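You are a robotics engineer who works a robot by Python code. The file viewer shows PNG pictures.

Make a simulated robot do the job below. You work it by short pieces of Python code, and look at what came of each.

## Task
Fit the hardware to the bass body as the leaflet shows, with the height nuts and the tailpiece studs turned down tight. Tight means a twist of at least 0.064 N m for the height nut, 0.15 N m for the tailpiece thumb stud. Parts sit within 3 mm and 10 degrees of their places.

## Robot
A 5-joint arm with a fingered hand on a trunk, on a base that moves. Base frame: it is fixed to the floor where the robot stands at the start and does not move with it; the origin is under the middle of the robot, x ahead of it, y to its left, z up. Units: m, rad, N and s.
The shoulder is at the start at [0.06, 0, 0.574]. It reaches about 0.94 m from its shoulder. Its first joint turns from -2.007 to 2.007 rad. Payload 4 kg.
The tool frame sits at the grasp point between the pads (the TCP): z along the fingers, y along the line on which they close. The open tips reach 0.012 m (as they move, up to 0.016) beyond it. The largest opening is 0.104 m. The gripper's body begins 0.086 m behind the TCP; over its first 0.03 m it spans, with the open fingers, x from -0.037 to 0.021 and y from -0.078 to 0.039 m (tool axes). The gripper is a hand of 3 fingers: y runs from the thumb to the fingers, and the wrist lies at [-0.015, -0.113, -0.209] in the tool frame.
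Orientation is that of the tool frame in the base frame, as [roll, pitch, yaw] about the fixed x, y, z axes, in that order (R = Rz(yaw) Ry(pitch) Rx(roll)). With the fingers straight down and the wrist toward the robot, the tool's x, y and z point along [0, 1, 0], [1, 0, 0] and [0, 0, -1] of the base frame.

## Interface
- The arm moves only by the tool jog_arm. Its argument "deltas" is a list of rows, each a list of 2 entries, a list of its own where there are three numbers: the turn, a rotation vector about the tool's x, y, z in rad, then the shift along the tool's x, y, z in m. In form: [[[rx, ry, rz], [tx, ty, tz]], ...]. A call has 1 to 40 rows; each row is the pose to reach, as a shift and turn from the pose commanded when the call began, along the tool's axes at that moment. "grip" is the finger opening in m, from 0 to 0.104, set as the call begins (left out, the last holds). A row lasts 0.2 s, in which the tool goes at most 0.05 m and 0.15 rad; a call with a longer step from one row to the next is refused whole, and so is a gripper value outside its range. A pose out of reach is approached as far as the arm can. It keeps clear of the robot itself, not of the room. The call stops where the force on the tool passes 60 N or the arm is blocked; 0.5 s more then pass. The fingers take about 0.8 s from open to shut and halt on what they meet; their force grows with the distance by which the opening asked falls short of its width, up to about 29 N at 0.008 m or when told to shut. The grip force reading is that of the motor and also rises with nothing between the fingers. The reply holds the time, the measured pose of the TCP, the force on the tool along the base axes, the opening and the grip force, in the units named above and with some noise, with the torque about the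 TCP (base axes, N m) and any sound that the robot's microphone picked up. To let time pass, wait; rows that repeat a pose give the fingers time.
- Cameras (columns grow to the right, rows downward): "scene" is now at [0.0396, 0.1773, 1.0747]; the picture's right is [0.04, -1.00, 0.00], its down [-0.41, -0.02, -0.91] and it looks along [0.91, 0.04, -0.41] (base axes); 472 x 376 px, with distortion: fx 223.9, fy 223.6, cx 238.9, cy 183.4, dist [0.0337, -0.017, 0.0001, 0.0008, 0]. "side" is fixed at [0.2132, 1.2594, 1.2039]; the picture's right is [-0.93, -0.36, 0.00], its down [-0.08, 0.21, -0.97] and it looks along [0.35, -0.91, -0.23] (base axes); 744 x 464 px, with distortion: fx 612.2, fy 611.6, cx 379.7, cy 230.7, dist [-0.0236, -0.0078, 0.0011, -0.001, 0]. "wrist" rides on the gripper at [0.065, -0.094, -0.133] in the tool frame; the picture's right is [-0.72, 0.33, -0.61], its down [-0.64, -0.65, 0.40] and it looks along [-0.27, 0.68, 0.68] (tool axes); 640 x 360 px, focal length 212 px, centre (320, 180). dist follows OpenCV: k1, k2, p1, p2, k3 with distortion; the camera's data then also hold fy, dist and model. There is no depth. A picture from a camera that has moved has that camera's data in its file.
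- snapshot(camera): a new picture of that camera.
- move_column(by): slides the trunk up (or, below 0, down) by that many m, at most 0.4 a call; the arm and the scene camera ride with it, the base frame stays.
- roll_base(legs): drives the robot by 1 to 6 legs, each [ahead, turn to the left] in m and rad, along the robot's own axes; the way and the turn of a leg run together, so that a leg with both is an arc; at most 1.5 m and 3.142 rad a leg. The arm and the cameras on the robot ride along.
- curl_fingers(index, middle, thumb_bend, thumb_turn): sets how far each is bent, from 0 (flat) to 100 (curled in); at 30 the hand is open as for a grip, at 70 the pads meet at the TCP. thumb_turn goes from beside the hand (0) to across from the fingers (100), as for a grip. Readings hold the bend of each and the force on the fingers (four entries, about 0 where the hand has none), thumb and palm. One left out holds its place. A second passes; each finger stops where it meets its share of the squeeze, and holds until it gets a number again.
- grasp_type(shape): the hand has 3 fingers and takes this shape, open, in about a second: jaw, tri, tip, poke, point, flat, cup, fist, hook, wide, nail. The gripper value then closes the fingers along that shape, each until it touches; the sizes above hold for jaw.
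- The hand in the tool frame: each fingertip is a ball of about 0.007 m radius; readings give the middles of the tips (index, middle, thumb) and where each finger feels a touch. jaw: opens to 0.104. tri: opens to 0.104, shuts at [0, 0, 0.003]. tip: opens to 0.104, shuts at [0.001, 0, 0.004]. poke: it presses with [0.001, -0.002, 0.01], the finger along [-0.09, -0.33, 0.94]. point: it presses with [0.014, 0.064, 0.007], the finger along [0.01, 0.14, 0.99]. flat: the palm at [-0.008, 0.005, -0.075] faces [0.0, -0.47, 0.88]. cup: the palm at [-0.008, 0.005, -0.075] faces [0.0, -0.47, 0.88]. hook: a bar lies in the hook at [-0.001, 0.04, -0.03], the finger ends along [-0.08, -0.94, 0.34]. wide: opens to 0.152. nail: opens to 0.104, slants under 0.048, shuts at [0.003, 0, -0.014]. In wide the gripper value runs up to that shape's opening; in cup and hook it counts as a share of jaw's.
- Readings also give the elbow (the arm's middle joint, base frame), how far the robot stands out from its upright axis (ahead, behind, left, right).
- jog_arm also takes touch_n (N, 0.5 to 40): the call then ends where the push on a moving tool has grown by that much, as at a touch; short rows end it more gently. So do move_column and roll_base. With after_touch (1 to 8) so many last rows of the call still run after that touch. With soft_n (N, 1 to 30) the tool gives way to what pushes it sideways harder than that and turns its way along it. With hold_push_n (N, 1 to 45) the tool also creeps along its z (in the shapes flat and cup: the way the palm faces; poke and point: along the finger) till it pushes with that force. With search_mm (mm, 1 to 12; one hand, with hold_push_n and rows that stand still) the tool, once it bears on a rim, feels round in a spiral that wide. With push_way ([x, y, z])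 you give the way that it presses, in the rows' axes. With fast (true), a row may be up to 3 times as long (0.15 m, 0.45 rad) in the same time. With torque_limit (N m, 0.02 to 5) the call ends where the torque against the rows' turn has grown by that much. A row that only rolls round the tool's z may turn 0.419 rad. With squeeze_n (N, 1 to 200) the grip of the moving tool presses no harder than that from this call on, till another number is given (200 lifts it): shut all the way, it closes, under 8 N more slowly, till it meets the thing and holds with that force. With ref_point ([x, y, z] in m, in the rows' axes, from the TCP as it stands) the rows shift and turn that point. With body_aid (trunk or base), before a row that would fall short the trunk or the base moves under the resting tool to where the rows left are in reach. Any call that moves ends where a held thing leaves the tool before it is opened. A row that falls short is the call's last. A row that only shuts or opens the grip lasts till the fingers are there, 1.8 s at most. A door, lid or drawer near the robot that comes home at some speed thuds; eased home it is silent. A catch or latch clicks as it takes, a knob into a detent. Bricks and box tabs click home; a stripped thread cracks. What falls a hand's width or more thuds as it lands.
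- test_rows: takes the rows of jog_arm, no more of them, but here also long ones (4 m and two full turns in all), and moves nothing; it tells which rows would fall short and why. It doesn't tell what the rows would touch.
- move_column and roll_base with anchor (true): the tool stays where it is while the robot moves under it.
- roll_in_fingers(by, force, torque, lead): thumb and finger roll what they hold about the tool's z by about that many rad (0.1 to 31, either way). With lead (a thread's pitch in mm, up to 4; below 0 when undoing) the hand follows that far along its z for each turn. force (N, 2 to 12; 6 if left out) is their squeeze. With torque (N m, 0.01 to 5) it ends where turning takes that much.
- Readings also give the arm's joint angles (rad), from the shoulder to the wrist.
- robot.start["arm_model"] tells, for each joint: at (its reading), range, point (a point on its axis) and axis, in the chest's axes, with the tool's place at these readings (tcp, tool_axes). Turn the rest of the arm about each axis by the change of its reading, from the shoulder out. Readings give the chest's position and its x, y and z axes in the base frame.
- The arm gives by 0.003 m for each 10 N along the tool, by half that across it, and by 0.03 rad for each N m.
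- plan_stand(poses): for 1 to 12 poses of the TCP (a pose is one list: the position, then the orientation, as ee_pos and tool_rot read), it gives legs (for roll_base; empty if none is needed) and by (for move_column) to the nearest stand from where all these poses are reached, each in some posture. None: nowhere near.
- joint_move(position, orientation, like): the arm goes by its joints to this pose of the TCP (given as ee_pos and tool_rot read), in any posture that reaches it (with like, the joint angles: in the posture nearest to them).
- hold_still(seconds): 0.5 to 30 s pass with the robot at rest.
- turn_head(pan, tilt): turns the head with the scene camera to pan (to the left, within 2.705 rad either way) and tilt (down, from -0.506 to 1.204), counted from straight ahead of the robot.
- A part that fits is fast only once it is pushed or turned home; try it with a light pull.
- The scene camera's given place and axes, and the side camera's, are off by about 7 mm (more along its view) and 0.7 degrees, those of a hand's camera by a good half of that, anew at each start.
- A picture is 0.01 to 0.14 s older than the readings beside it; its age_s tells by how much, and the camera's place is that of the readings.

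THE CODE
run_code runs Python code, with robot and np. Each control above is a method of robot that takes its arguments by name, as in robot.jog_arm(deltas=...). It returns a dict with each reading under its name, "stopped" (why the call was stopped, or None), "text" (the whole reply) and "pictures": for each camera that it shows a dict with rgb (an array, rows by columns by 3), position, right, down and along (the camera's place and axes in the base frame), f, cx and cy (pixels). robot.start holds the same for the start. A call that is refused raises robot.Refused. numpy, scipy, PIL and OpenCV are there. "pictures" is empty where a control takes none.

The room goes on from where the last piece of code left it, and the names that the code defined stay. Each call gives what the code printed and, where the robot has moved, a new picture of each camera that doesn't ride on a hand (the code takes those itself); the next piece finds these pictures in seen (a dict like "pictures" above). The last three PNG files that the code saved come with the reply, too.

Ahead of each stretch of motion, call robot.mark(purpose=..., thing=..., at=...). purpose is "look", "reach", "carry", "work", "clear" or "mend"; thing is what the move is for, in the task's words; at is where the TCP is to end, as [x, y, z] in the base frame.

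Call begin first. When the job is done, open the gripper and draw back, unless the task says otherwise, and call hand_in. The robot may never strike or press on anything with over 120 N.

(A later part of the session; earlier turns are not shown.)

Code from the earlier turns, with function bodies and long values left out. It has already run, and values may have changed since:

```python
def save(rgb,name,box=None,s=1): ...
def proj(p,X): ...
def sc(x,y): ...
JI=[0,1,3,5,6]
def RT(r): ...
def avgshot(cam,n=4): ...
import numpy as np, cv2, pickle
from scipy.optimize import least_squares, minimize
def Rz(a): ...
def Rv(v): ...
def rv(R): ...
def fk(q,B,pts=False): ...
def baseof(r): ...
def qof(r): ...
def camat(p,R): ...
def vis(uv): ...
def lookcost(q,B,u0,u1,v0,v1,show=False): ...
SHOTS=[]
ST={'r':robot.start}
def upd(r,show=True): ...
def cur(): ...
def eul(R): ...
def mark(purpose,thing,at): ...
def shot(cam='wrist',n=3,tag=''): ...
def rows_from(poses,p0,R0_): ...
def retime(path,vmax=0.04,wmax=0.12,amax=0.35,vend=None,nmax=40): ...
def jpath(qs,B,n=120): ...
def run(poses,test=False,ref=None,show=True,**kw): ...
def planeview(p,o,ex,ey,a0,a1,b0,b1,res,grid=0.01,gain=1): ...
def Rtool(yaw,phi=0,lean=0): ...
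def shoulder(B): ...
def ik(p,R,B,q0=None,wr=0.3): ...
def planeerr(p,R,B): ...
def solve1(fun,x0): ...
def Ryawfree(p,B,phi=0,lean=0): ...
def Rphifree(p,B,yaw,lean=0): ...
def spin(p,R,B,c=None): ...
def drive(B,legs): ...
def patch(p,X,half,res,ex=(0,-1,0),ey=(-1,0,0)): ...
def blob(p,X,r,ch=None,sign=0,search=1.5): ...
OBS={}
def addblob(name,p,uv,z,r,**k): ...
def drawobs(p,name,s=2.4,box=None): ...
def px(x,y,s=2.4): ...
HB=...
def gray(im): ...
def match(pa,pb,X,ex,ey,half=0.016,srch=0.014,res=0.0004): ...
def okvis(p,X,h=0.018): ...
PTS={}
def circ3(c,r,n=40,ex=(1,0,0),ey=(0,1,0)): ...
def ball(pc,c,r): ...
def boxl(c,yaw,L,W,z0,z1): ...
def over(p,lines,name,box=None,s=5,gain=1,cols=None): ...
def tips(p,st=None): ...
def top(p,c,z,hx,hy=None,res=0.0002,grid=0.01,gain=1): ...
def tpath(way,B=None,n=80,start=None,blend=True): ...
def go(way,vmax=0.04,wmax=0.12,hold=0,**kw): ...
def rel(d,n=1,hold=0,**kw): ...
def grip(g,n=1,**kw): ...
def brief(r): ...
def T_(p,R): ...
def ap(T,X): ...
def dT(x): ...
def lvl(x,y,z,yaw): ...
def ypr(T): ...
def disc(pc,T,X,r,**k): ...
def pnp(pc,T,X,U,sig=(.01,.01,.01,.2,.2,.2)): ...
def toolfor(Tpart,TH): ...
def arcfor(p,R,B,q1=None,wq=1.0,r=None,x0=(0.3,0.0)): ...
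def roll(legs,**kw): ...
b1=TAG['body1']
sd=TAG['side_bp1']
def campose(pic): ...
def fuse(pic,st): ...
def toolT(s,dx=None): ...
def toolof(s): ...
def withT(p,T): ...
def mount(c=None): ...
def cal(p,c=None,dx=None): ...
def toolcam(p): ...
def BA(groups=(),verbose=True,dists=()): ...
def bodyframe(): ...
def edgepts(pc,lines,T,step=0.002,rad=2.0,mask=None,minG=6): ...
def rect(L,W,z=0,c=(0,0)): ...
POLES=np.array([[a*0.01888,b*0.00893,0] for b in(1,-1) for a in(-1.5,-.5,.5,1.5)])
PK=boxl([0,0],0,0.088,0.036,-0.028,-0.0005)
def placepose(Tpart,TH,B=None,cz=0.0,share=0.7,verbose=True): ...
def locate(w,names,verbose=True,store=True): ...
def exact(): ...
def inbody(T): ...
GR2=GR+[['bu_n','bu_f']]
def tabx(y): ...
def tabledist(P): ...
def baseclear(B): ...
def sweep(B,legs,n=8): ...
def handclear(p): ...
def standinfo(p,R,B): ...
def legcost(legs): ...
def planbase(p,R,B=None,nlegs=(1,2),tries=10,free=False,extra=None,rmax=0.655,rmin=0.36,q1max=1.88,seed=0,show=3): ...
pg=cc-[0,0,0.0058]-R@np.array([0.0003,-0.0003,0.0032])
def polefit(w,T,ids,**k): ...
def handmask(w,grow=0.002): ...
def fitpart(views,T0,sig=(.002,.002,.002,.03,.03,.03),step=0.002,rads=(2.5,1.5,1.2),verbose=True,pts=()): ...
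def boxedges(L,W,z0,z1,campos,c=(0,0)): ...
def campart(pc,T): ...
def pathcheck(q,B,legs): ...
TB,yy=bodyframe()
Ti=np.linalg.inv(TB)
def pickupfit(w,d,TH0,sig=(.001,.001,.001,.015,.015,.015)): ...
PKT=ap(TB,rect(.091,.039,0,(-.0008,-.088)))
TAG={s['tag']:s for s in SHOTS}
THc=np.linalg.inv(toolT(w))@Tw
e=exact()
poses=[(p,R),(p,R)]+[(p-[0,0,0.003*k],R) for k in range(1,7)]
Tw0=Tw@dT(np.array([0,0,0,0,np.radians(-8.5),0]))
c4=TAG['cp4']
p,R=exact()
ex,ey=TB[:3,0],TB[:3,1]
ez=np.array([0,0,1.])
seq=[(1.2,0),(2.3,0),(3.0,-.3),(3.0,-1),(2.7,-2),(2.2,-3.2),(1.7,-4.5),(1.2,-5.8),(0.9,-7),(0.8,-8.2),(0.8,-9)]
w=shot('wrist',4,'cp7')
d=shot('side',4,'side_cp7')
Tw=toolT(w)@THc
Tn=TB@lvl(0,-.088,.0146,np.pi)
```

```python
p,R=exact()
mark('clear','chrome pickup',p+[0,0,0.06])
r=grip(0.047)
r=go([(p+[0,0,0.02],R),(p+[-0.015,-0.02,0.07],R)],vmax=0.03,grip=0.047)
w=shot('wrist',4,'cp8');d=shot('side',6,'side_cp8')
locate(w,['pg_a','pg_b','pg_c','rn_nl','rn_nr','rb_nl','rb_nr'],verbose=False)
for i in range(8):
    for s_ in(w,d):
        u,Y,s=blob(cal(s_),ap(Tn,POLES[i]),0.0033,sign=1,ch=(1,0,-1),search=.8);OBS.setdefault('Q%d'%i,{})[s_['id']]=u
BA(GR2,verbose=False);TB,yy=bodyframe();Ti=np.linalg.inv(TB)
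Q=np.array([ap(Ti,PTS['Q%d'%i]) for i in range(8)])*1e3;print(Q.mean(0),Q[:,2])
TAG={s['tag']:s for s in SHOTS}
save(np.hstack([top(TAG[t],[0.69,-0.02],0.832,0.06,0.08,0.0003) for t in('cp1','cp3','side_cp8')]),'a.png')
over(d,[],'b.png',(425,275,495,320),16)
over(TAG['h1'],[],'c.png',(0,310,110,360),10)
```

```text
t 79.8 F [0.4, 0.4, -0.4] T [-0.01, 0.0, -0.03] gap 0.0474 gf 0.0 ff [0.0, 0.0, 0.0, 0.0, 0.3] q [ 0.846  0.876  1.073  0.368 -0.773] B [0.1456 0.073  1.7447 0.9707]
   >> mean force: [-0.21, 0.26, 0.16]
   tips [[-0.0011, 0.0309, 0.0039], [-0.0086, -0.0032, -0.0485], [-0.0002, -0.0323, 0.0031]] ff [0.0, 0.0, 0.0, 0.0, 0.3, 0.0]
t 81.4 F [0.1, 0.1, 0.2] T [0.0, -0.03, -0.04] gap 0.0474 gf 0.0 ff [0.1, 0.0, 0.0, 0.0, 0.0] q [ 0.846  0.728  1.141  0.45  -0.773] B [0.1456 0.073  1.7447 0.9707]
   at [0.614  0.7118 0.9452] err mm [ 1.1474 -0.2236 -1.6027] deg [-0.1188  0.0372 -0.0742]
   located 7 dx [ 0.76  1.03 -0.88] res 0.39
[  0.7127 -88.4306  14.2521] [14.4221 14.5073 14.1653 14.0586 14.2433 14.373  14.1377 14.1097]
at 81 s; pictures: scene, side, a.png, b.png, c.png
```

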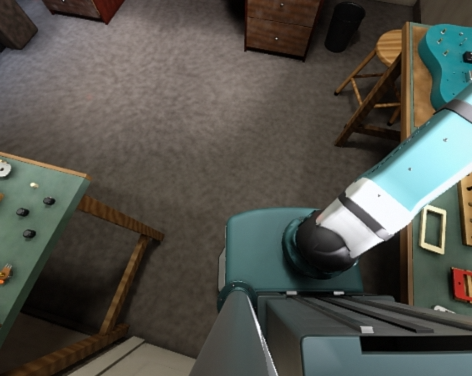

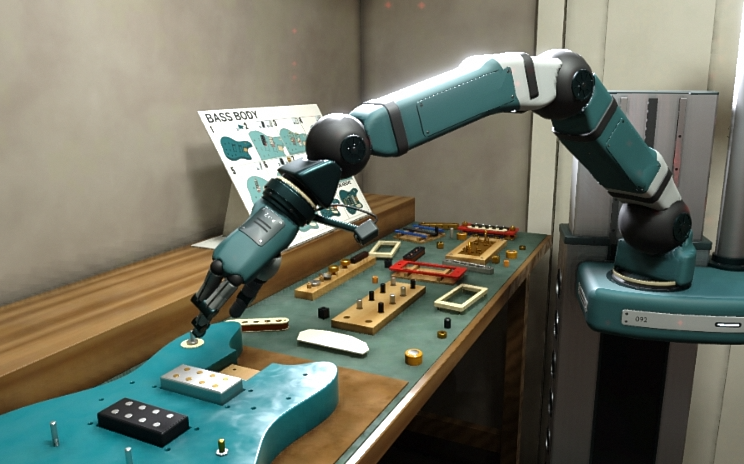

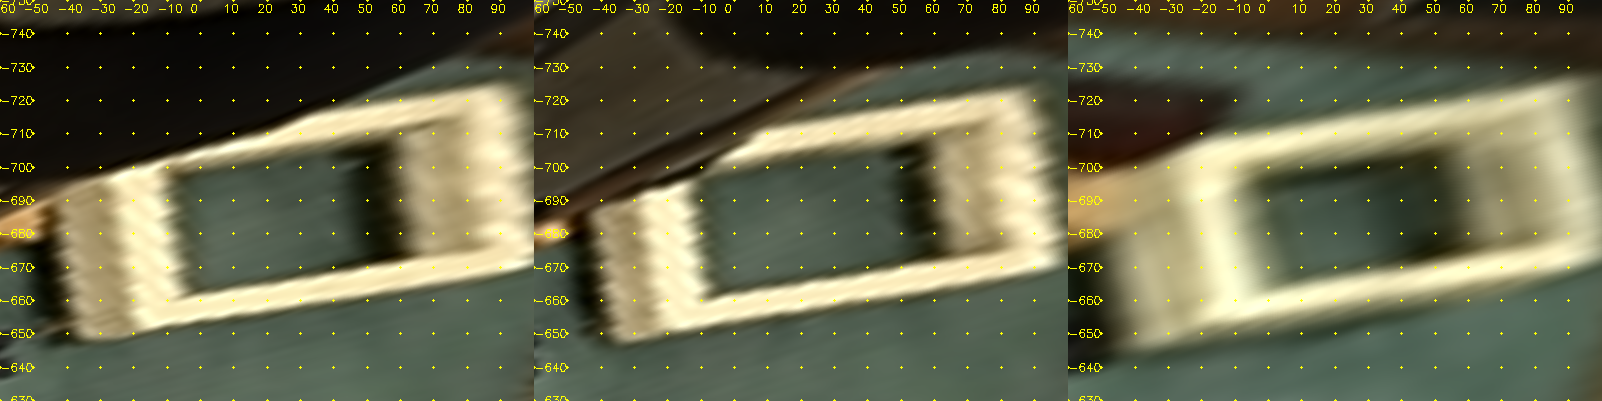

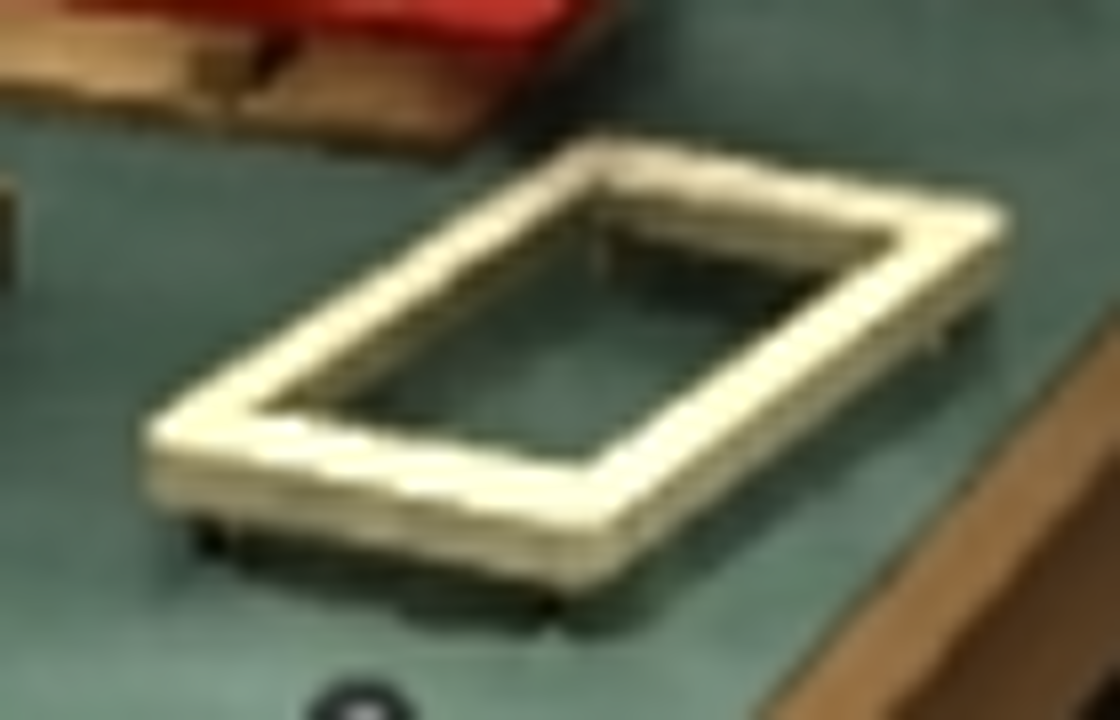

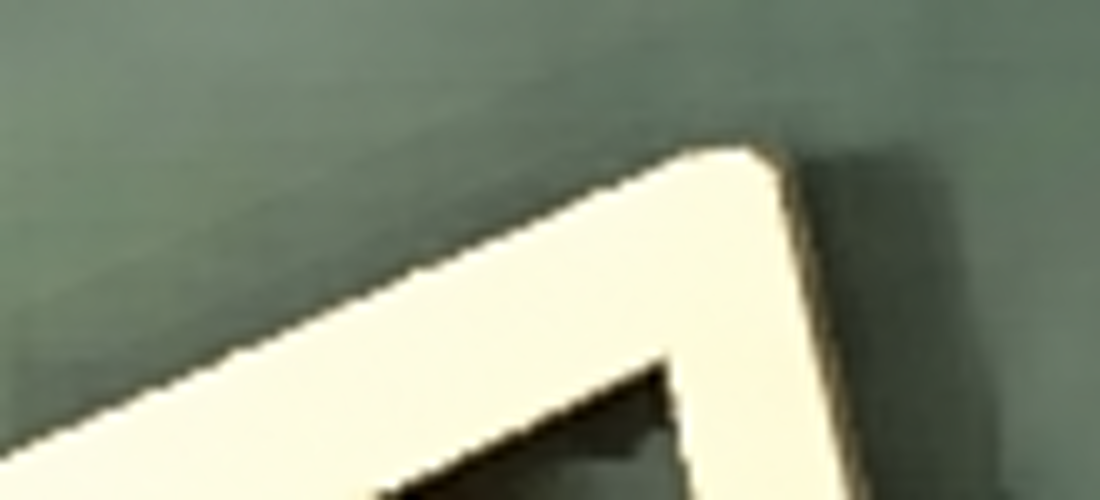

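```python
lib16=r'''
def onestand(Tpick,gpt,gyaw,Tplace,nlegs=(1,2),tries=6,lean=0,rmax=0.645,q1max=1.88,pinch=(0,0,0.003),B=None):
    """a stand from which the part can be gripped (closing along gyaw, any slant) and set down without driving"""
    B=baseof(ST['r']) if B is None else B;rg=np.random.default_rng(1);res=[]
    def poses(B1):
        R,ph=Rphifree(gpt,B1,gyaw,lean);p=gpt-R@np.array(pinch);R,ph=Rphifree(p,B1,gyaw,lean)
        return p,R,ph,*toolfor(Tplace,np.linalg.inv(T_(p,R))@Tpick)
    fin=lambda x:drive(B,x.reshape(-1,2))
    def ineq(x):
        B1=fin(x);p,R,ph,p2,R2=poses(B1);a,r=standinfo(p,R,B1);a2,r2=standinfo(p2,R2,B1)
        return np.r_[[baseclear(b) for b in sweep(B,x.reshape(-1,2),4)],q1max-a,q1max-a2,rmax-r,rmax-r2,r-.33,r2-.33,0.7-abs(ph)]
    def eq(x): B1=fin(x);return planeerr(*poses(B1)[3:],B1)
    for n in nlegs:
        for k in range(tries):
            x0=np.c_[rg.uniform(-.3,.3,n),rg.uniform(-.4,.4,n)].ravel()
            o=minimize(lambda x:sum(np.sqrt(d*d+(0.33*t)**2+1e-4)+0.12 for d,t in x.reshape(-1,2))+0.3*abs(poses(fin(x))[2]),x0,method='SLSQP',constraints=[dict(type='ineq',fun=ineq),dict(type='eq',fun=eq)],options=dict(maxiter=40))
            if ineq(o.x).min()>-1e-3 and abs(eq(o.x))<1e-4 and not any(abs(o.fun-f)<3e-3 for f,_ in res): res.append((o.fun,o.x.reshape(-1,2)))
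    res.sort(key=lambda a:a[0])
    for f,l in res[:3]:
        B1=drive(B,l);p,R,ph,p2,R2=poses(B1);print('  cost %.2f'%f,l.round(3).tolist(),B1[:2].round(3),round(np.degrees(B1[2])),'phi',round(np.degrees(ph),1),np.round(standinfo(p,R,B1),2),np.round(standinfo(p2,R2,B1),2),'clear',round(min(baseclear(b) for b in sweep(B,l)),3))
    return [l for f,l in res]
def ringlines(cp,L=0.118,W=0.053,l=0.090,w=0.038,h=0.007):
    out=[x for x,inner in boxedges(L-0.001,W-0.001,-h,-0.0003,cp) if not inner]
    out=[np.array([a+(b-a)/np.linalg.norm(b-a)*0.003,b-(b-a)/np.linalg.norm(b-a)*0.003]) for a,b in out if np.linalg.norm(b-a)>0.02]
    r_=rect(l,w,0)
    for k in range(4):
        m=(r_[k]+r_[k+1])/2
        if (cp-m)[:2]@m[:2]>0: out.append(r_[k:k+2])
    return out
RING=[rect(.118,.053,0),rect(.118,.053,-.007),rect(.09,.038,0)]+[np.array([[a*.053,b*.02,-.007],[a*.053,b*.02,-.013]]) for a in(-1,1) for b in(-1,1)]
'''
exec(lib16)
T0=lvl(0.686,-0.033,0.8335,np.radians(100))
V=[(cal(TAG[t]),ringlines(campart(cal(TAG[t]),T0)),handmask(TAG[t]) if t[0]=='c' else None,1) for t in('cp1','cp3','side_cp8')]
TrB=fitpart(V,T0,sig=(.004,.004,.002,.002,.002,.05));print(TrB[:3,3],ypr(TrB))
T0=lvl(0.447,0.238,0.8335,np.radians(80))
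V=[(cal(TAG[t]),ringlines(campart(cal(TAG[t]),T0)),None,1) for t in('h1','side_cp8')]
TrA=fitpart(V,T0,sig=(.006,.006,.001,.002,.002,.05),rads=(5,3,1.5));print(TrA[:3,3],ypr(TrA))
a=over(TAG['cp1'],[ap(TrB,l) for l in RING],None,(320,275,370,330),10);b=over(d,[ap(TrA,l) for l in RING],None,(428,270,498,325),10)
save(np.hstack([a,b]),'a.png')
yB=np.radians(ypr(TrB)[0])
L=onestand(TrB,TrB[:3,3]-[0,0,0.003],yB-np.pi/2,TB@lvl(0,0,0.007,np.pi),tries=3)
```

```text
fit n [146, 139, 208] med px 0.22 moved [11.57  0.32  3.71] [-0.11  0.18 -0.65] +- [0.79 0.09 0.27] [0.11 0.08 0.12]
[ 0.6837 -0.0217  0.8372] [99.3513  0.1801 -0.1109]
   fit n [32, 166] med px 0.23 moved [-3.26  2.58  1.44] [-0.17  0.17 -1.45] +- [0.1  0.17 0.12] [0.11 0.09 0.23]
[0.4439 0.2352 0.8349] [78.5478  0.1692 -0.1708]
  cost 0.42 [[0.094, -0.343]] [0.145 0.166] 80 phi -29.3 [1.81 0.44] [0.49 0.63] clear 0.012
  cost 0.54 [[0.027, -0.18], [0.062, -0.147]] [0.148 0.161] 81 phi -28.9 [1.82 0.44] [0.5  0.63] clear 0.006
at 81 s; pictures: a.png
```

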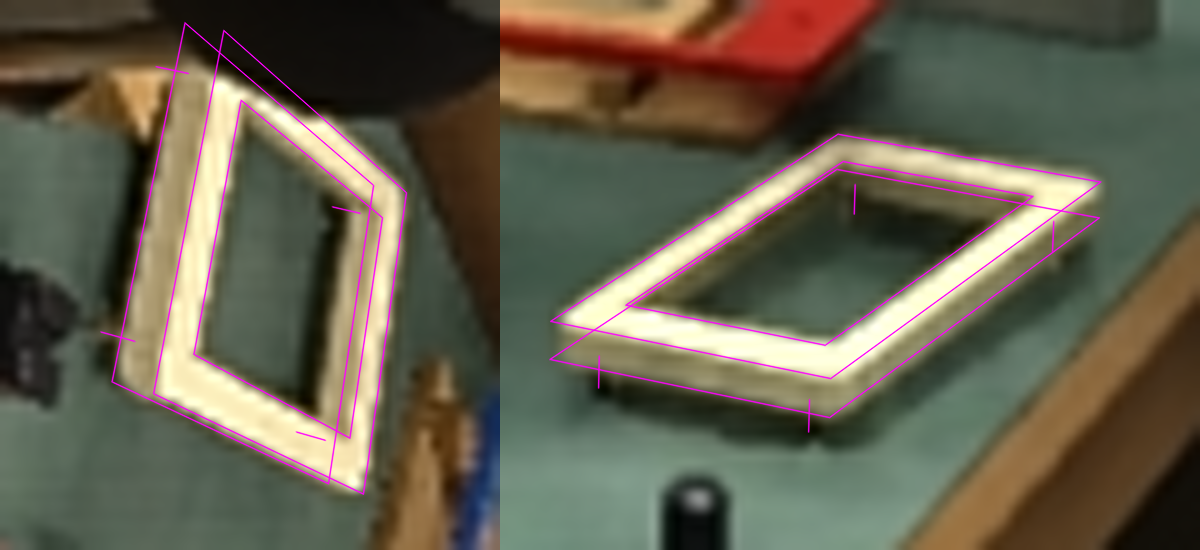

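```python
TrB=lvl(0.684,-0.023,0.836,np.radians(99.4))
print(pathcheck(qof(ST['r']),baseof(ST['r']),L[0])[0])
mark('reach','pickup ring',TrB[:3,3])
r=roll(L[0])
def grippose(gpt,gyaw,lean=0,pinch=(0.0003,-0.0005,0.0033),B=None):
    B=baseof(ST['r']) if B is None else B;p=gpt
    for k in range(3): R,ph=Rphifree(p,B,gyaw,lean);p=gpt-R@np.array(pinch)
    print('   slant %.1f'%np.degrees(ph));return p,Rphifree(p,B,gyaw,lean)[0]
def jgo(way,vmax=0.046,wmax=0.14,check=True,**kw):
    B=baseof(ST['r']);qs=[qof(ST['r'])]
    for p,R in way:
        p,R,_=spin(p,R,B);q,e1,e2=ik(p,R,B);assert e1<5e-4 and e2<5e-3,(e1,e2);qs.append(q)
    path=jpath(qs,B);c=min(handclear(p) for p,R in path);print('   path clear',round(c,3),'min z',round(min(p[2] for p,R in path),3))
    if check: assert c>-0.012
    poses=retime(path,vmax,wmax);r=run(poses,ref=exact(),show=False,**kw);brief(r);p,R=exact()
    print('   at',p,'err mm',(p-poses[-1][0])*1e3,'deg',np.degrees(rv(R@poses[-1][1].T)));return r
pg,R=grippose(TrB[:3,3]-[0,0,0.003],np.radians(9.4))
r=jgo([(np.array([0.655,0.2,0.945]),R),(pg+[-0.004,0.0,0.05],R)],grip=0.066)
w=shot('wrist',4,'rb1');d=shot('side',4,'side_rb1')
over(w,[ball(cal(w),x,0.007) for x in tips(w)]+[ap(TrB,l) for l in RING],'a.png',(100,60,460,360),4,1.0)
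```

```text
Traceback (most recent call last):
  File "code50", line 3, in <module>
    print(pathcheck(qof(ST['r']),baseof(ST['r']),L[0])[0])
          ~~~~~~~~~^^^^^^^^^^^^^^^^^^^^^^^^^^^^^^^^^^^
  File "code4", line 14, in fk_chest
    return (R@T0+t,R@R0,out) if pts else (R@T0+t,R@R0)
            ~^~~
ValueError: matmul: Input operand 1 has a mismatch in its core dimension 0, with gufunc signature (n?,k),(k,m?)->(n?,m?) (size 4 is different from 3)
at 81 s; pictures: none, as the robot has not moved
```

```python
def _mk():
    AM=robot.start['arm_model'];ax=np.array(AM['axis'])[JI];ax/=np.linalg.norm(ax,axis=1)[:,None];pt=np.array(AM['point'])[JI];q0=np.array(AM['at'])[JI]
    u,_,v=np.linalg.svd(np.array(AM['tool_axes']).T);r0=u@v;t0=np.array(AM['tcp'])
    def fk_chest(q,pts=False):
        R=np.eye(3);t=np.zeros(3);out=[]
        for i in range(5):
            out.append(R@pt[i]+t);Ri=cv2.Rodrigues(ax[i]*(q[i]-q0[i]))[0]
            t=R@(pt[i]-Ri@pt[i])+t;R=R@Ri
        return (R@t0+t,R@r0,out) if pts else (R@t0+t,R@r0)
    return fk_chest
fk_chest=_mk()
print(fk(qof(ST['r']),baseof(ST['r']))[0],cur()[0])
print(pathcheck(qof(ST['r']),baseof(ST['r']),L[0])[0])
mark('reach','pickup ring',TrB[:3,3])
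r=roll(L[0])
def grippose(gpt,gyaw,lean=0,pinch=(0.0003,-0.0005,0.0033),B=None):
    B=baseof(ST['r']) if B is None else B;p=gpt
    for k in range(3): R,ph=Rphifree(p,B,gyaw,lean);p=gpt-R@np.array(pinch)
    print('   slant %.1f'%np.degrees(ph));return p,Rphifree(p,B,gyaw,lean)[0]
def jgo(way,vmax=0.046,wmax=0.14,check=True,**kw):
    B=baseof(ST['r']);qs=[qof(ST['r'])]
    for p,R in way:
        p,R,_=spin(p,R,B);q,e1,e2=ik(p,R,B);assert e1<5e-4 and e2<5e-3,(e1,e2);qs.append(q)
    path=jpath(qs,B);c=min(handclear(p) for p,R in path);print('   path clear',round(c,3),'min z',round(min(p[2] for p,R in path),3))
    if check: assert c>-0.012
    poses=retime(path,vmax,wmax);r=run(poses,ref=exact(),show=False,**kw);brief(r);p,R=exact()
    print('   at',p,'err mm',(p-poses[-1][0])*1e3,'deg',np.degrees(rv(R@poses[-1][1].T)));return r
pg,R=grippose(TrB[:3,3]-[0,0,0.003],np.radians(9.4))
r=jgo([(np.array([0.655,0.2,0.945]),R),(pg+[-0.004,0.0,0.05],R)],grip=0.066)
w=shot('wrist',4,'rb1');d=shot('side',4,'side_rb1')
over(w,[ball(cal(w),x,0.007) for x in tips(w)]+[ap(TrB,l) for l in RING],'a.png',(100,60,460,360),4,1.0)
```

```text
[0.6143 0.7118 0.9443] [0.6133 0.7114 0.9451]
0.10166465425416085
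t 83.2 F [-0.2, 0.0, 0.0] T [0.0, -0.03, 0.02] gap 0.0474 gf 0.2 ff [0.0, 0.1, 0.0, 0.0, 0.0] q [ 0.846  0.728  1.141  0.45  -0.773] B [0.1435 0.1675 1.4002 0.9719]
   base err mm [-1.8626  1.3838] deg -0.10562436799630141 tcp [0.8008 0.6095 0.9461]
   slant -29.5
   path clear 0.007 min z 0.886
t 87.4 F [-0.2, 1.0, -0.6] T [0.0, 0.04, -0.02] gap 0.0654 gf 0.0 ff [0.1, 0.0, 0.0, 0.0, 0.0] q [ 1.817  0.333  1.957  0.049 -0.756] B [0.1435 0.1674 1.4    0.9719]
   at [ 0.6809 -0.0216  0.8855] err mm [ 0.5937 -0.0134 -0.5692] deg [-0.0468  0.0067  0.0698]
at 87 s; pictures: scene, side, a.png
```

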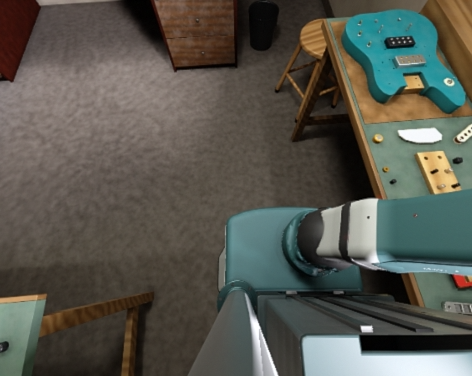

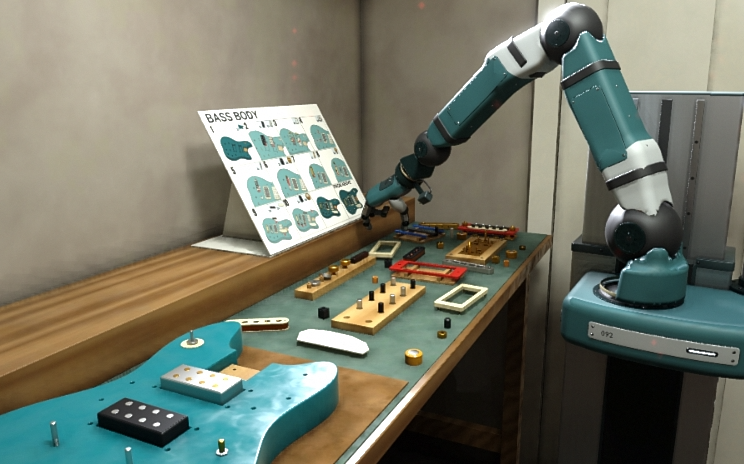

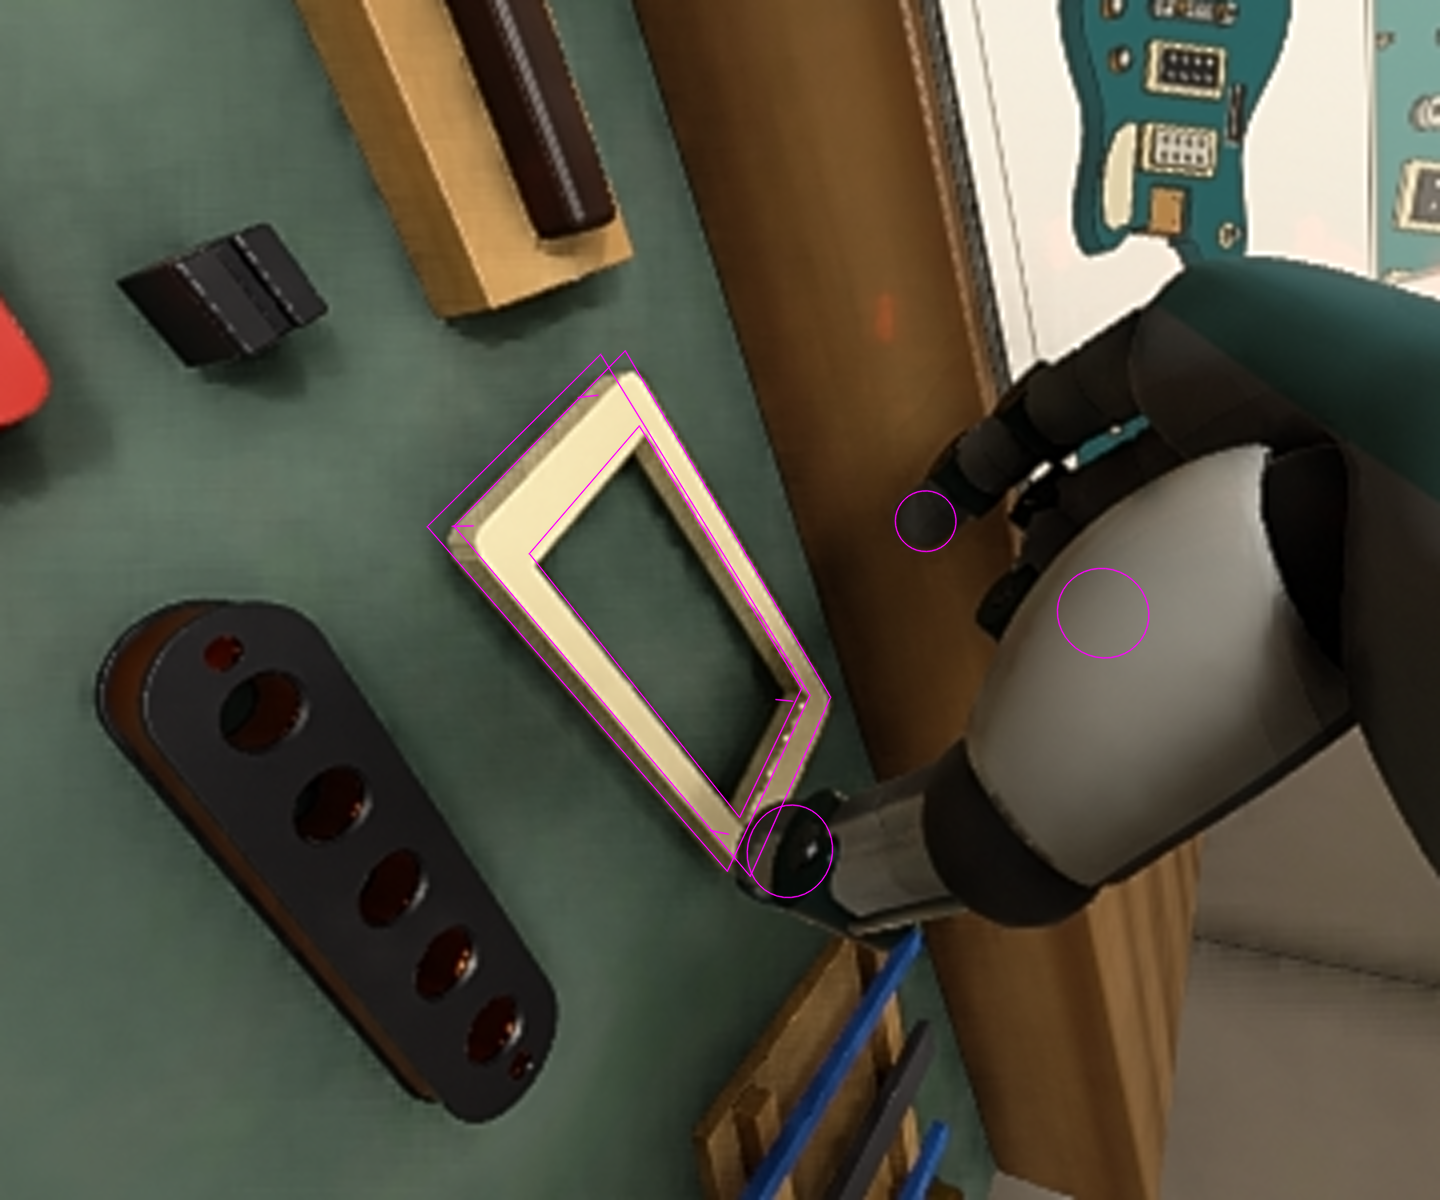

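```python
lib17=r'''
def fitparam(model,x0,sig,views,rads=(3,2,1.2,1.2),step=0.002,verbose=True,pts=None):
    """model(x,campos_world) -> list of world polylines; edges are matched by their place along each line"""
    x=np.array(x0,float);I=np.eye(4)
    for rad in rads:
        E=[]
        for pc,m,wt in views:
            for k,l in enumerate(model(x,pc['position'])):
                l=np.array(l);X,U,N=edgepts(pc,[l],I,step,rad,m)
                if not len(X): continue
                Wt=np.zeros((len(X),len(l)))
                for j,q in enumerate(X):
                    d=l[1:]-l[:-1];t=np.clip(((q-l[:-1])*d).sum(1)/((d*d).sum(1)+1e-15),0,1);i=np.linalg.norm(l[:-1]+t[:,None]*d-q,axis=1).argmin();Wt[j,i]=1-t[i];Wt[j,i+1]=t[i]
                E.append((id(pc),k,Wt,U,N,wt))
        pcs={id(v[0]):v[0] for v in views}
        def f(x):
            M={i:model(x,pc['position']) for i,pc in pcs.items()}
            return np.concatenate([((proj(pcs[i],Wt@np.array(M[i][k]))-U)*N).sum(1)*wt/0.5 for i,k,Wt,U,N,wt in E])
        def g(y):
            e=f(y);return np.r_[np.sign(e)*np.sqrt(np.log1p(e*e)),(y-np.array(x0))/np.array(sig)]
        o=least_squares(g,x,x_scale=np.array(sig)*.1,max_nfev=15,diff_step=None);x=o.x
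    if verbose:
        s=np.sqrt(np.diag(np.linalg.inv(o.jac.T@o.jac)));print('   n',len(f(x)),'med px %.2f'%np.median(np.abs(f(x))*.5),'x',(x*1e3).round(2),'+-',(s*1e3).round(2))
    return x
def ringlines(cp,L=0.116,W=0.052,l=0.090,w=0.038,h=0.008,cp0=None):
    cp0=cp if cp0 is None else cp0;out=[]
    for ax,(A,Bb,a,b) in enumerate(((L,W,l,w),(W,L,w,l))):
        for s in(-1,1):
            mk=lambda u,v,z:np.array([[-u,s*v,z],[u,s*v,z]])[:,([0,1,2] if ax==0 else [1,0,2])]
            c=s*cp0[1-ax]
            out.append(mk(A/2-.005,Bb/2,-h if c>Bb/2 else -0.0004))
            out.append(mk(a/2-.004,b/2,0) if c>b/2 else mk(a/2-.012,b/2,-h))
    return out
'''
exec(lib17)
TAG={s['tag']:s for s in SHOTS}
Tref=lvl(0.684,-0.025,0.836,np.radians(99.4))
def ringmodel(x,cw):
    T=lvl(*x[:4]);cp=ap(np.linalg.inv(Tref),cw);return [ap(T,l) for l in ringlines(cp,*x[4:])]
V=[(cal(TAG[t]),handmask(TAG[t]) if t[0]!='s' else None,wt) for t,wt in(('rb1',1),('cp1',.5),('cp3',.5),('side_cp8',.7))]
x=fitparam(ringmodel,[0.684,-0.025,0.836,np.radians(99.4),.116,.052,.09,.038,.008],[.003,.003,.002,.02,.003,.002,.002,.002,.002],V);print(np.degrees(x[3]))
over(w,ringmodel(x,cal(w)['position']),'a.png',(200,140,320,290),7,1.0)
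xr=x
```

```text
n 696 med px 0.11 x [ 685.35  -26.87  835.28 1731.48  117.78   53.69   92.18   40.26    7.76] +- [0.17 0.21 0.22 1.35 0.37 0.21 0.36 0.2  0.25]
99.20648324992156
at 87 s; pictures: a.png
```

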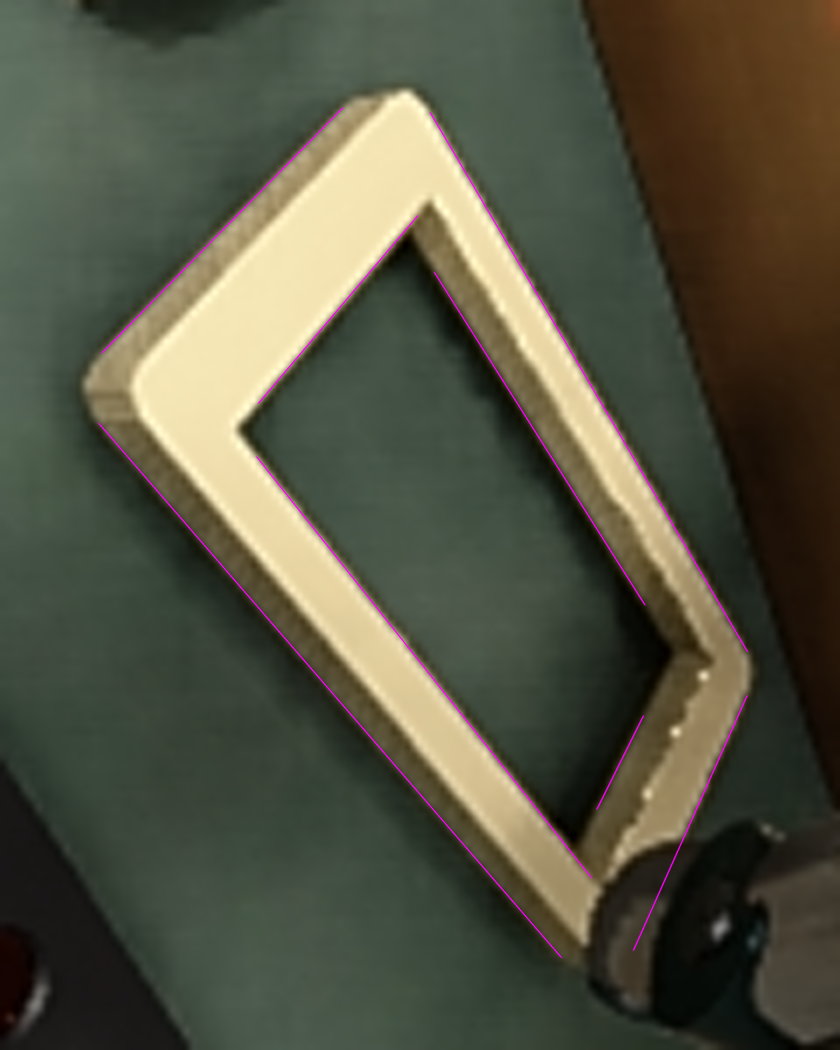

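```python
RD=xr[4:].copy()
def ringfit(views,T0,sig=(.002,.002,.0004,.001,.001,.02),**k):
    V=[(cal(p),ringlines(campart(cal(p),T0),*RD),handmask(p) if p['cam']=='wrist' else None,wt) for p,wt in views]
    return fitpart(V,T0,sig=sig,**k)
TrB=ringfit([(w,1)],lvl(*xr[:4]));print(TrB[:3,3],ypr(TrB))
pg,R=grippose(TrB[:3,3]-[0,0,0.0028],np.radians(ypr(TrB)[0]-90))
mark('reach','pickup ring',pg)
r=go([(pg+[0,0,0.018],R),(pg,R)],vmax=0.012,touch_n=4,grip=0.064)
w=shot('wrist',4,'rb2')
T1=ringfit([(w,1)],TrB);print(T1[:3,3],ypr(T1));print([ap(np.linalg.inv(T1),x)*1e3 for x in tips(w)])
RING=[rect(.118,.054,0),rect(.118,.054,-.008),rect(.092,.04,0)]+[np.array([[a*.053,b*.02,-.008],[a*.053,b*.02,-.015]]) for a in(-1,1) for b in(-1,1)]
over(w,[ball(cal(w),x,0.007) for x in tips(w)]+[ap(T1,l) for l in RING],'a.png',(220,110,400,310),5,1.0)
```

```text
fit n [231] med px 0.05 moved [0.03 0.08 0.02] [-0.   -0.01 -0.02] +- [0.13 0.12 0.17] [0.06 0.05 0.09]
[ 0.6853 -0.0269  0.8353] [99.187  -0.0111 -0.0029]
   slant -29.6
t 90.0 F [-0.1, 0.7, 0.3] T [-0.02, 0.0, 0.02] gap 0.0643 gf 0.0 ff [0.0, 0.0, 0.0, 0.1, 0.0] q [ 1.819  0.438  1.969 -0.068 -0.757] B [0.1436 0.1674 1.4    0.9719]
   at [ 0.6854 -0.0248  0.8354] err mm [-0.1413  0.6318 -0.1162] deg [0.0104 0.0396 0.0919]
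   fit n [152] med px 0.07 moved [ 0.12 -0.13  0.41] [-0.03 -0.    0.12] +- [0.16 0.2  0.18] [0.06 0.06 0.15]
[ 0.6854 -0.0267  0.8357] [99.3043 -0.0127 -0.031 ]
[array([ -0.0587, -39.1293,  -3.9737]), array([17.9012,  1.6025, 46.492 ]), array([ 0.0986, 39.1698, -3.2597])]
at 90 s; pictures: scene, side, a.png
```

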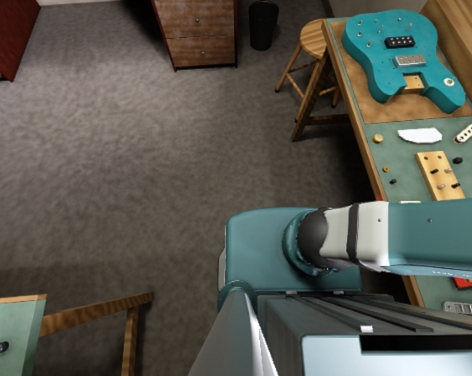

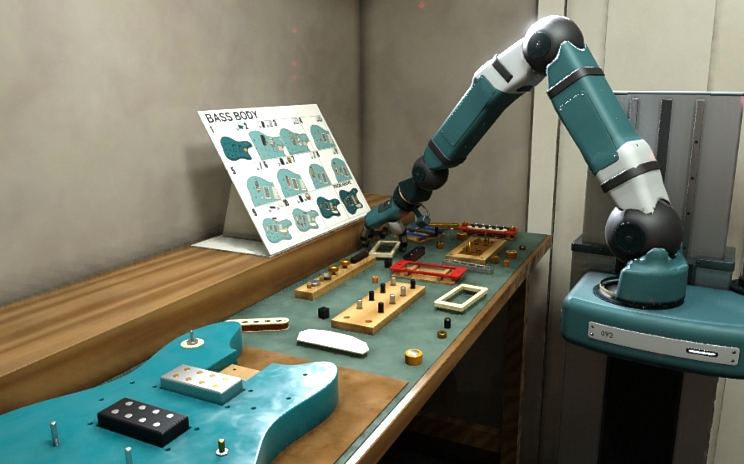

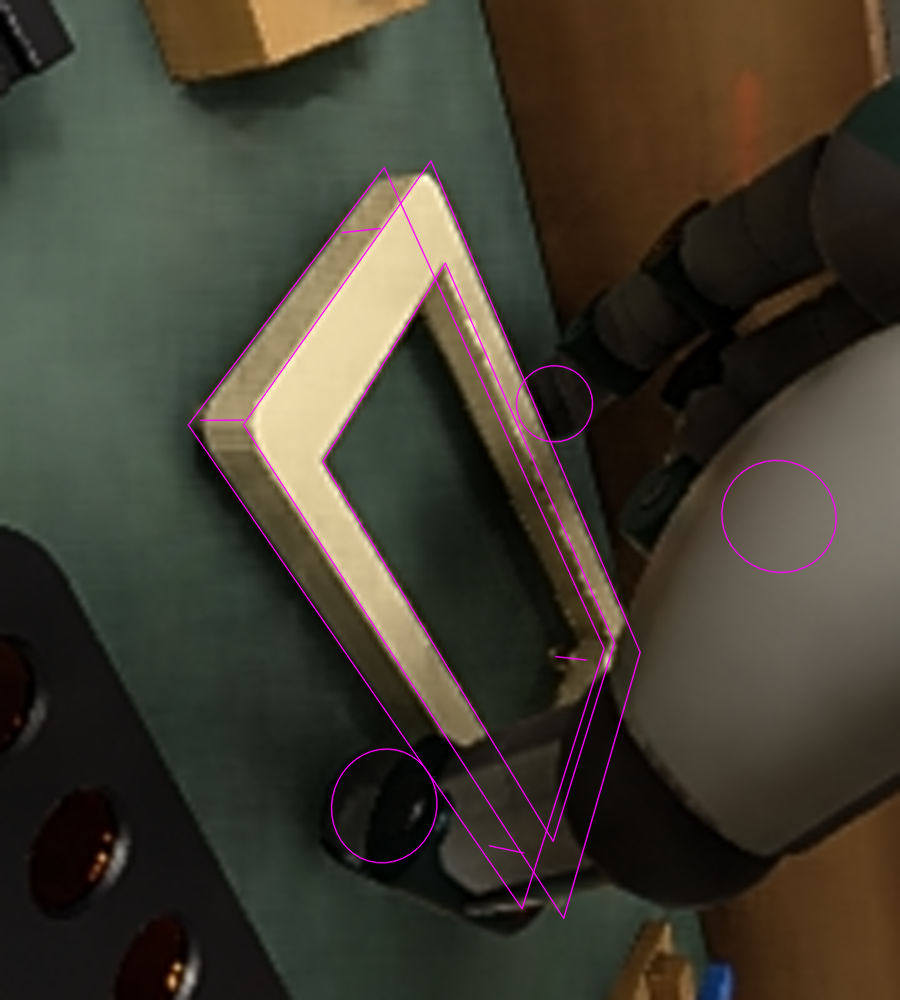

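```python
THr=np.linalg.inv(toolT(w))@T1
r=grip(0.0,squeeze_n=10)
assert 0.047<r['finger_gap']<0.058
p,R=exact()
mark('carry','pickup ring',TB[:3,3]+[0,0,0.008])
r=go([(p+[-0.001,0,0.025],R),(p+[-0.02,0.012,0.075],R)],vmax=0.025)
w=shot('wrist',4,'rb3')
Tw=ringfit([(w,1)],toolT(w)@THr,sig=(.0005,.0015,.0007,.02,.02,.02));THr=np.linalg.inv(toolT(w))@Tw;print(ypr(Tw));print([ap(np.linalg.inv(Tw),x)*1e3 for x in tips(w)])
over(w,[ball(cal(w),x,0.007) for x in tips(w)]+[ap(Tw,l) for l in RING],'a.png',(220,110,400,310),5,1.0)
p2,R2=placepose(TB@lvl(0,0,0.045,np.pi),THr,cz=-0.015)
```

```text
t 91.5 F [0.5, -0.6, 0.5] T [-0.03, -0.03, 0.02] gap 0.0483 gf 10.1 ff [9.4, 0.0, 0.0, 0.0, 9.4] q [ 1.819  0.438  1.969 -0.068 -0.757] B [0.1436 0.1674 1.4    0.9719]
   >> mean force: [0.13, 0.06, -0.1] | touch: [[0.0, 0.0278, 0.0039], -, [-0.0003, -0.0274, 0.0037]]
   tips [[-0.0001, 0.0302, 0.0041], [-0.0093, -0.0024, -0.0517], [0.0001, -0.0328, 0.003]] ff [9.4, 0.0, 0.0, 0.0, 9.4, 0.0]
t 93.1 F [-0.4, -0.8, 0.6] T [-0.01, 0.01, -0.02] gap 0.0482 gf 10.1 ff [9.3, 0.1, 0.0, 0.0, 9.3] q [ 1.813  0.246  1.997  0.098 -0.754] B [0.1434 0.1674 1.4    0.9719]
   >> touch: [[-0.0004, 0.0267, 0.0032], -, [0.0004, -0.0266, 0.0031]]
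   at [ 0.6655 -0.0125  0.9115] err mm [0.0406 0.2635 0.92  ] deg [ 0.0714 -0.0404 -0.0846]
   fit n [140] med px 0.07 moved [ 0.06  0.08 -0.05] [-0.54 -0.19  0.01] +- [0.24 0.38 0.36] [0.24 0.29 0.32]
[99.4848 -0.2704 -0.6294]
[array([ -0.3097, -30.5682,  -4.1027]), array([23.4268,  2.0815, 55.3828]), array([ 0.4552, 32.4185, -2.5746])]
   tilt 0.51 yaw 0.23 deg left
at 93 s; pictures: scene, side, a.png
```

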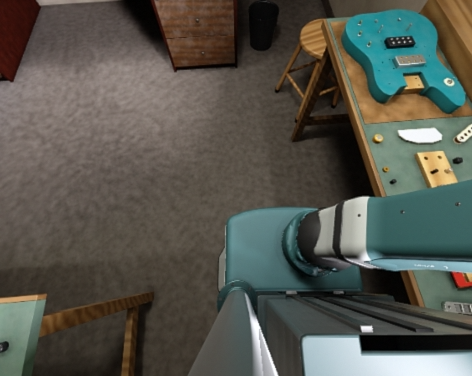

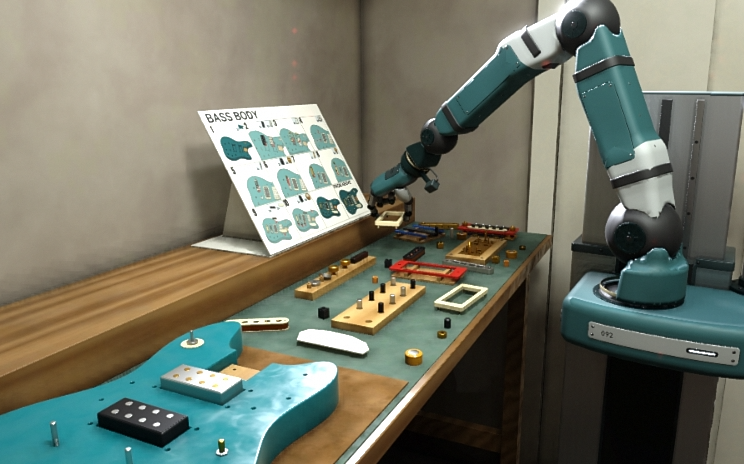

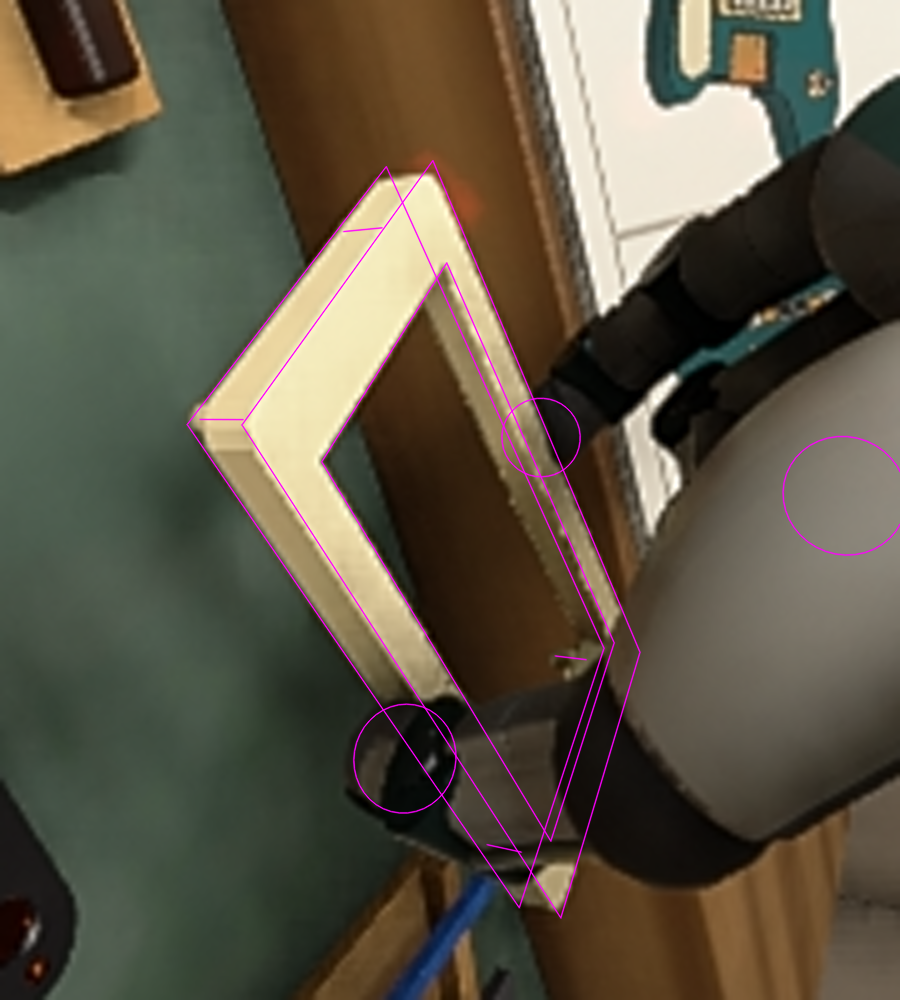

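```python
p2,R2=placepose(TB@lvl(0,0,0.036,np.pi),THr,cz=-0.015,share=1)
p,R=exact()
r=jgo([(np.array([0.645,0.35,0.935]),R),(p2+[-0.003,-0.05,0.026],R2),(p2,R2)],vmax=0.044)
w=shot('wrist',4,'rb4');d=shot('side',4,'side_rb4')
locate(w,['pg_a','pg_b','pg_c','rn_nl','rn_nr','rb_nl','rb_nr'])
Tw=toolT(w)@THr;print(inbody(Tw))
Tw=ringfit([(w,1),(d,1)],Tw,sig=(.001,.001,.001,.01,.01,.01),rads=(1.5,1.2));print(inbody(Tw))
print(ap(Ti@Tw,[[a*.053,b*.02,-.015] for a in(-1,1) for b in(-1,1)])*1e3)
over(d,[ap(Tw,l) for l in RING],'a.png',(70,355,220,464),8,1.0)
over(w,[ap(Tw,l) for l in RING]+[[PTS[n]] for n in HB],'b.png',(200,110,400,310),5,1.0)
```

```text
tilt 0.73 yaw 0.00 deg left
   path clear 0.021 min z 0.9
t 98.0 F [-0.9, 0.4, -0.2] T [-0.02, 0.03, -0.01] gap 0.0483 gf 9.9 ff [9.8, 0.0, 0.0, 0.0, 9.7] q [ 0.494  0.829  1.086  0.433 -0.747] B [0.1435 0.1675 1.4    0.9719]
   >> touch: [[0.0006, 0.0269, 0.0038], -, [0.0003, -0.0277, 0.0027]]
   at [0.6361 0.8195 0.8978] err mm [-0.0714  0.0647 -2.2358] deg [-0.0268  0.1673 -0.0877]
     pg_a [-0.4 -0.2] 59
     rn_nl [-0.2 -0.2] 50
     rb_nl [-0.2  0. ] 41
     rb_nr [-0.1 -0.4] 41
   located 4 dx [-0.22  0.31  0.35] res 0.41
xyz [ 0.45  0.25 33.55] ypr [179.93  -0.78  -0.37]
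   fit n [142, 206] med px 0.14 moved [-0.39 -0.66 -0.49] [ 0.66 -0.03  0.29] +- [0.08 0.05 0.04] [0.09 0.06 0.1 ]
xyz [ 0.84  0.91 33.06] ypr [-179.79   -0.81    0.29]
[[ 53.5507  21.033   17.2093]
 [ 53.7013 -18.9662  17.4088]
 [-52.438   20.6415  18.7077]
 [-52.2874 -19.3577  18.9072]]
at 98 s; pictures: scene, side, a.png, b.png
```

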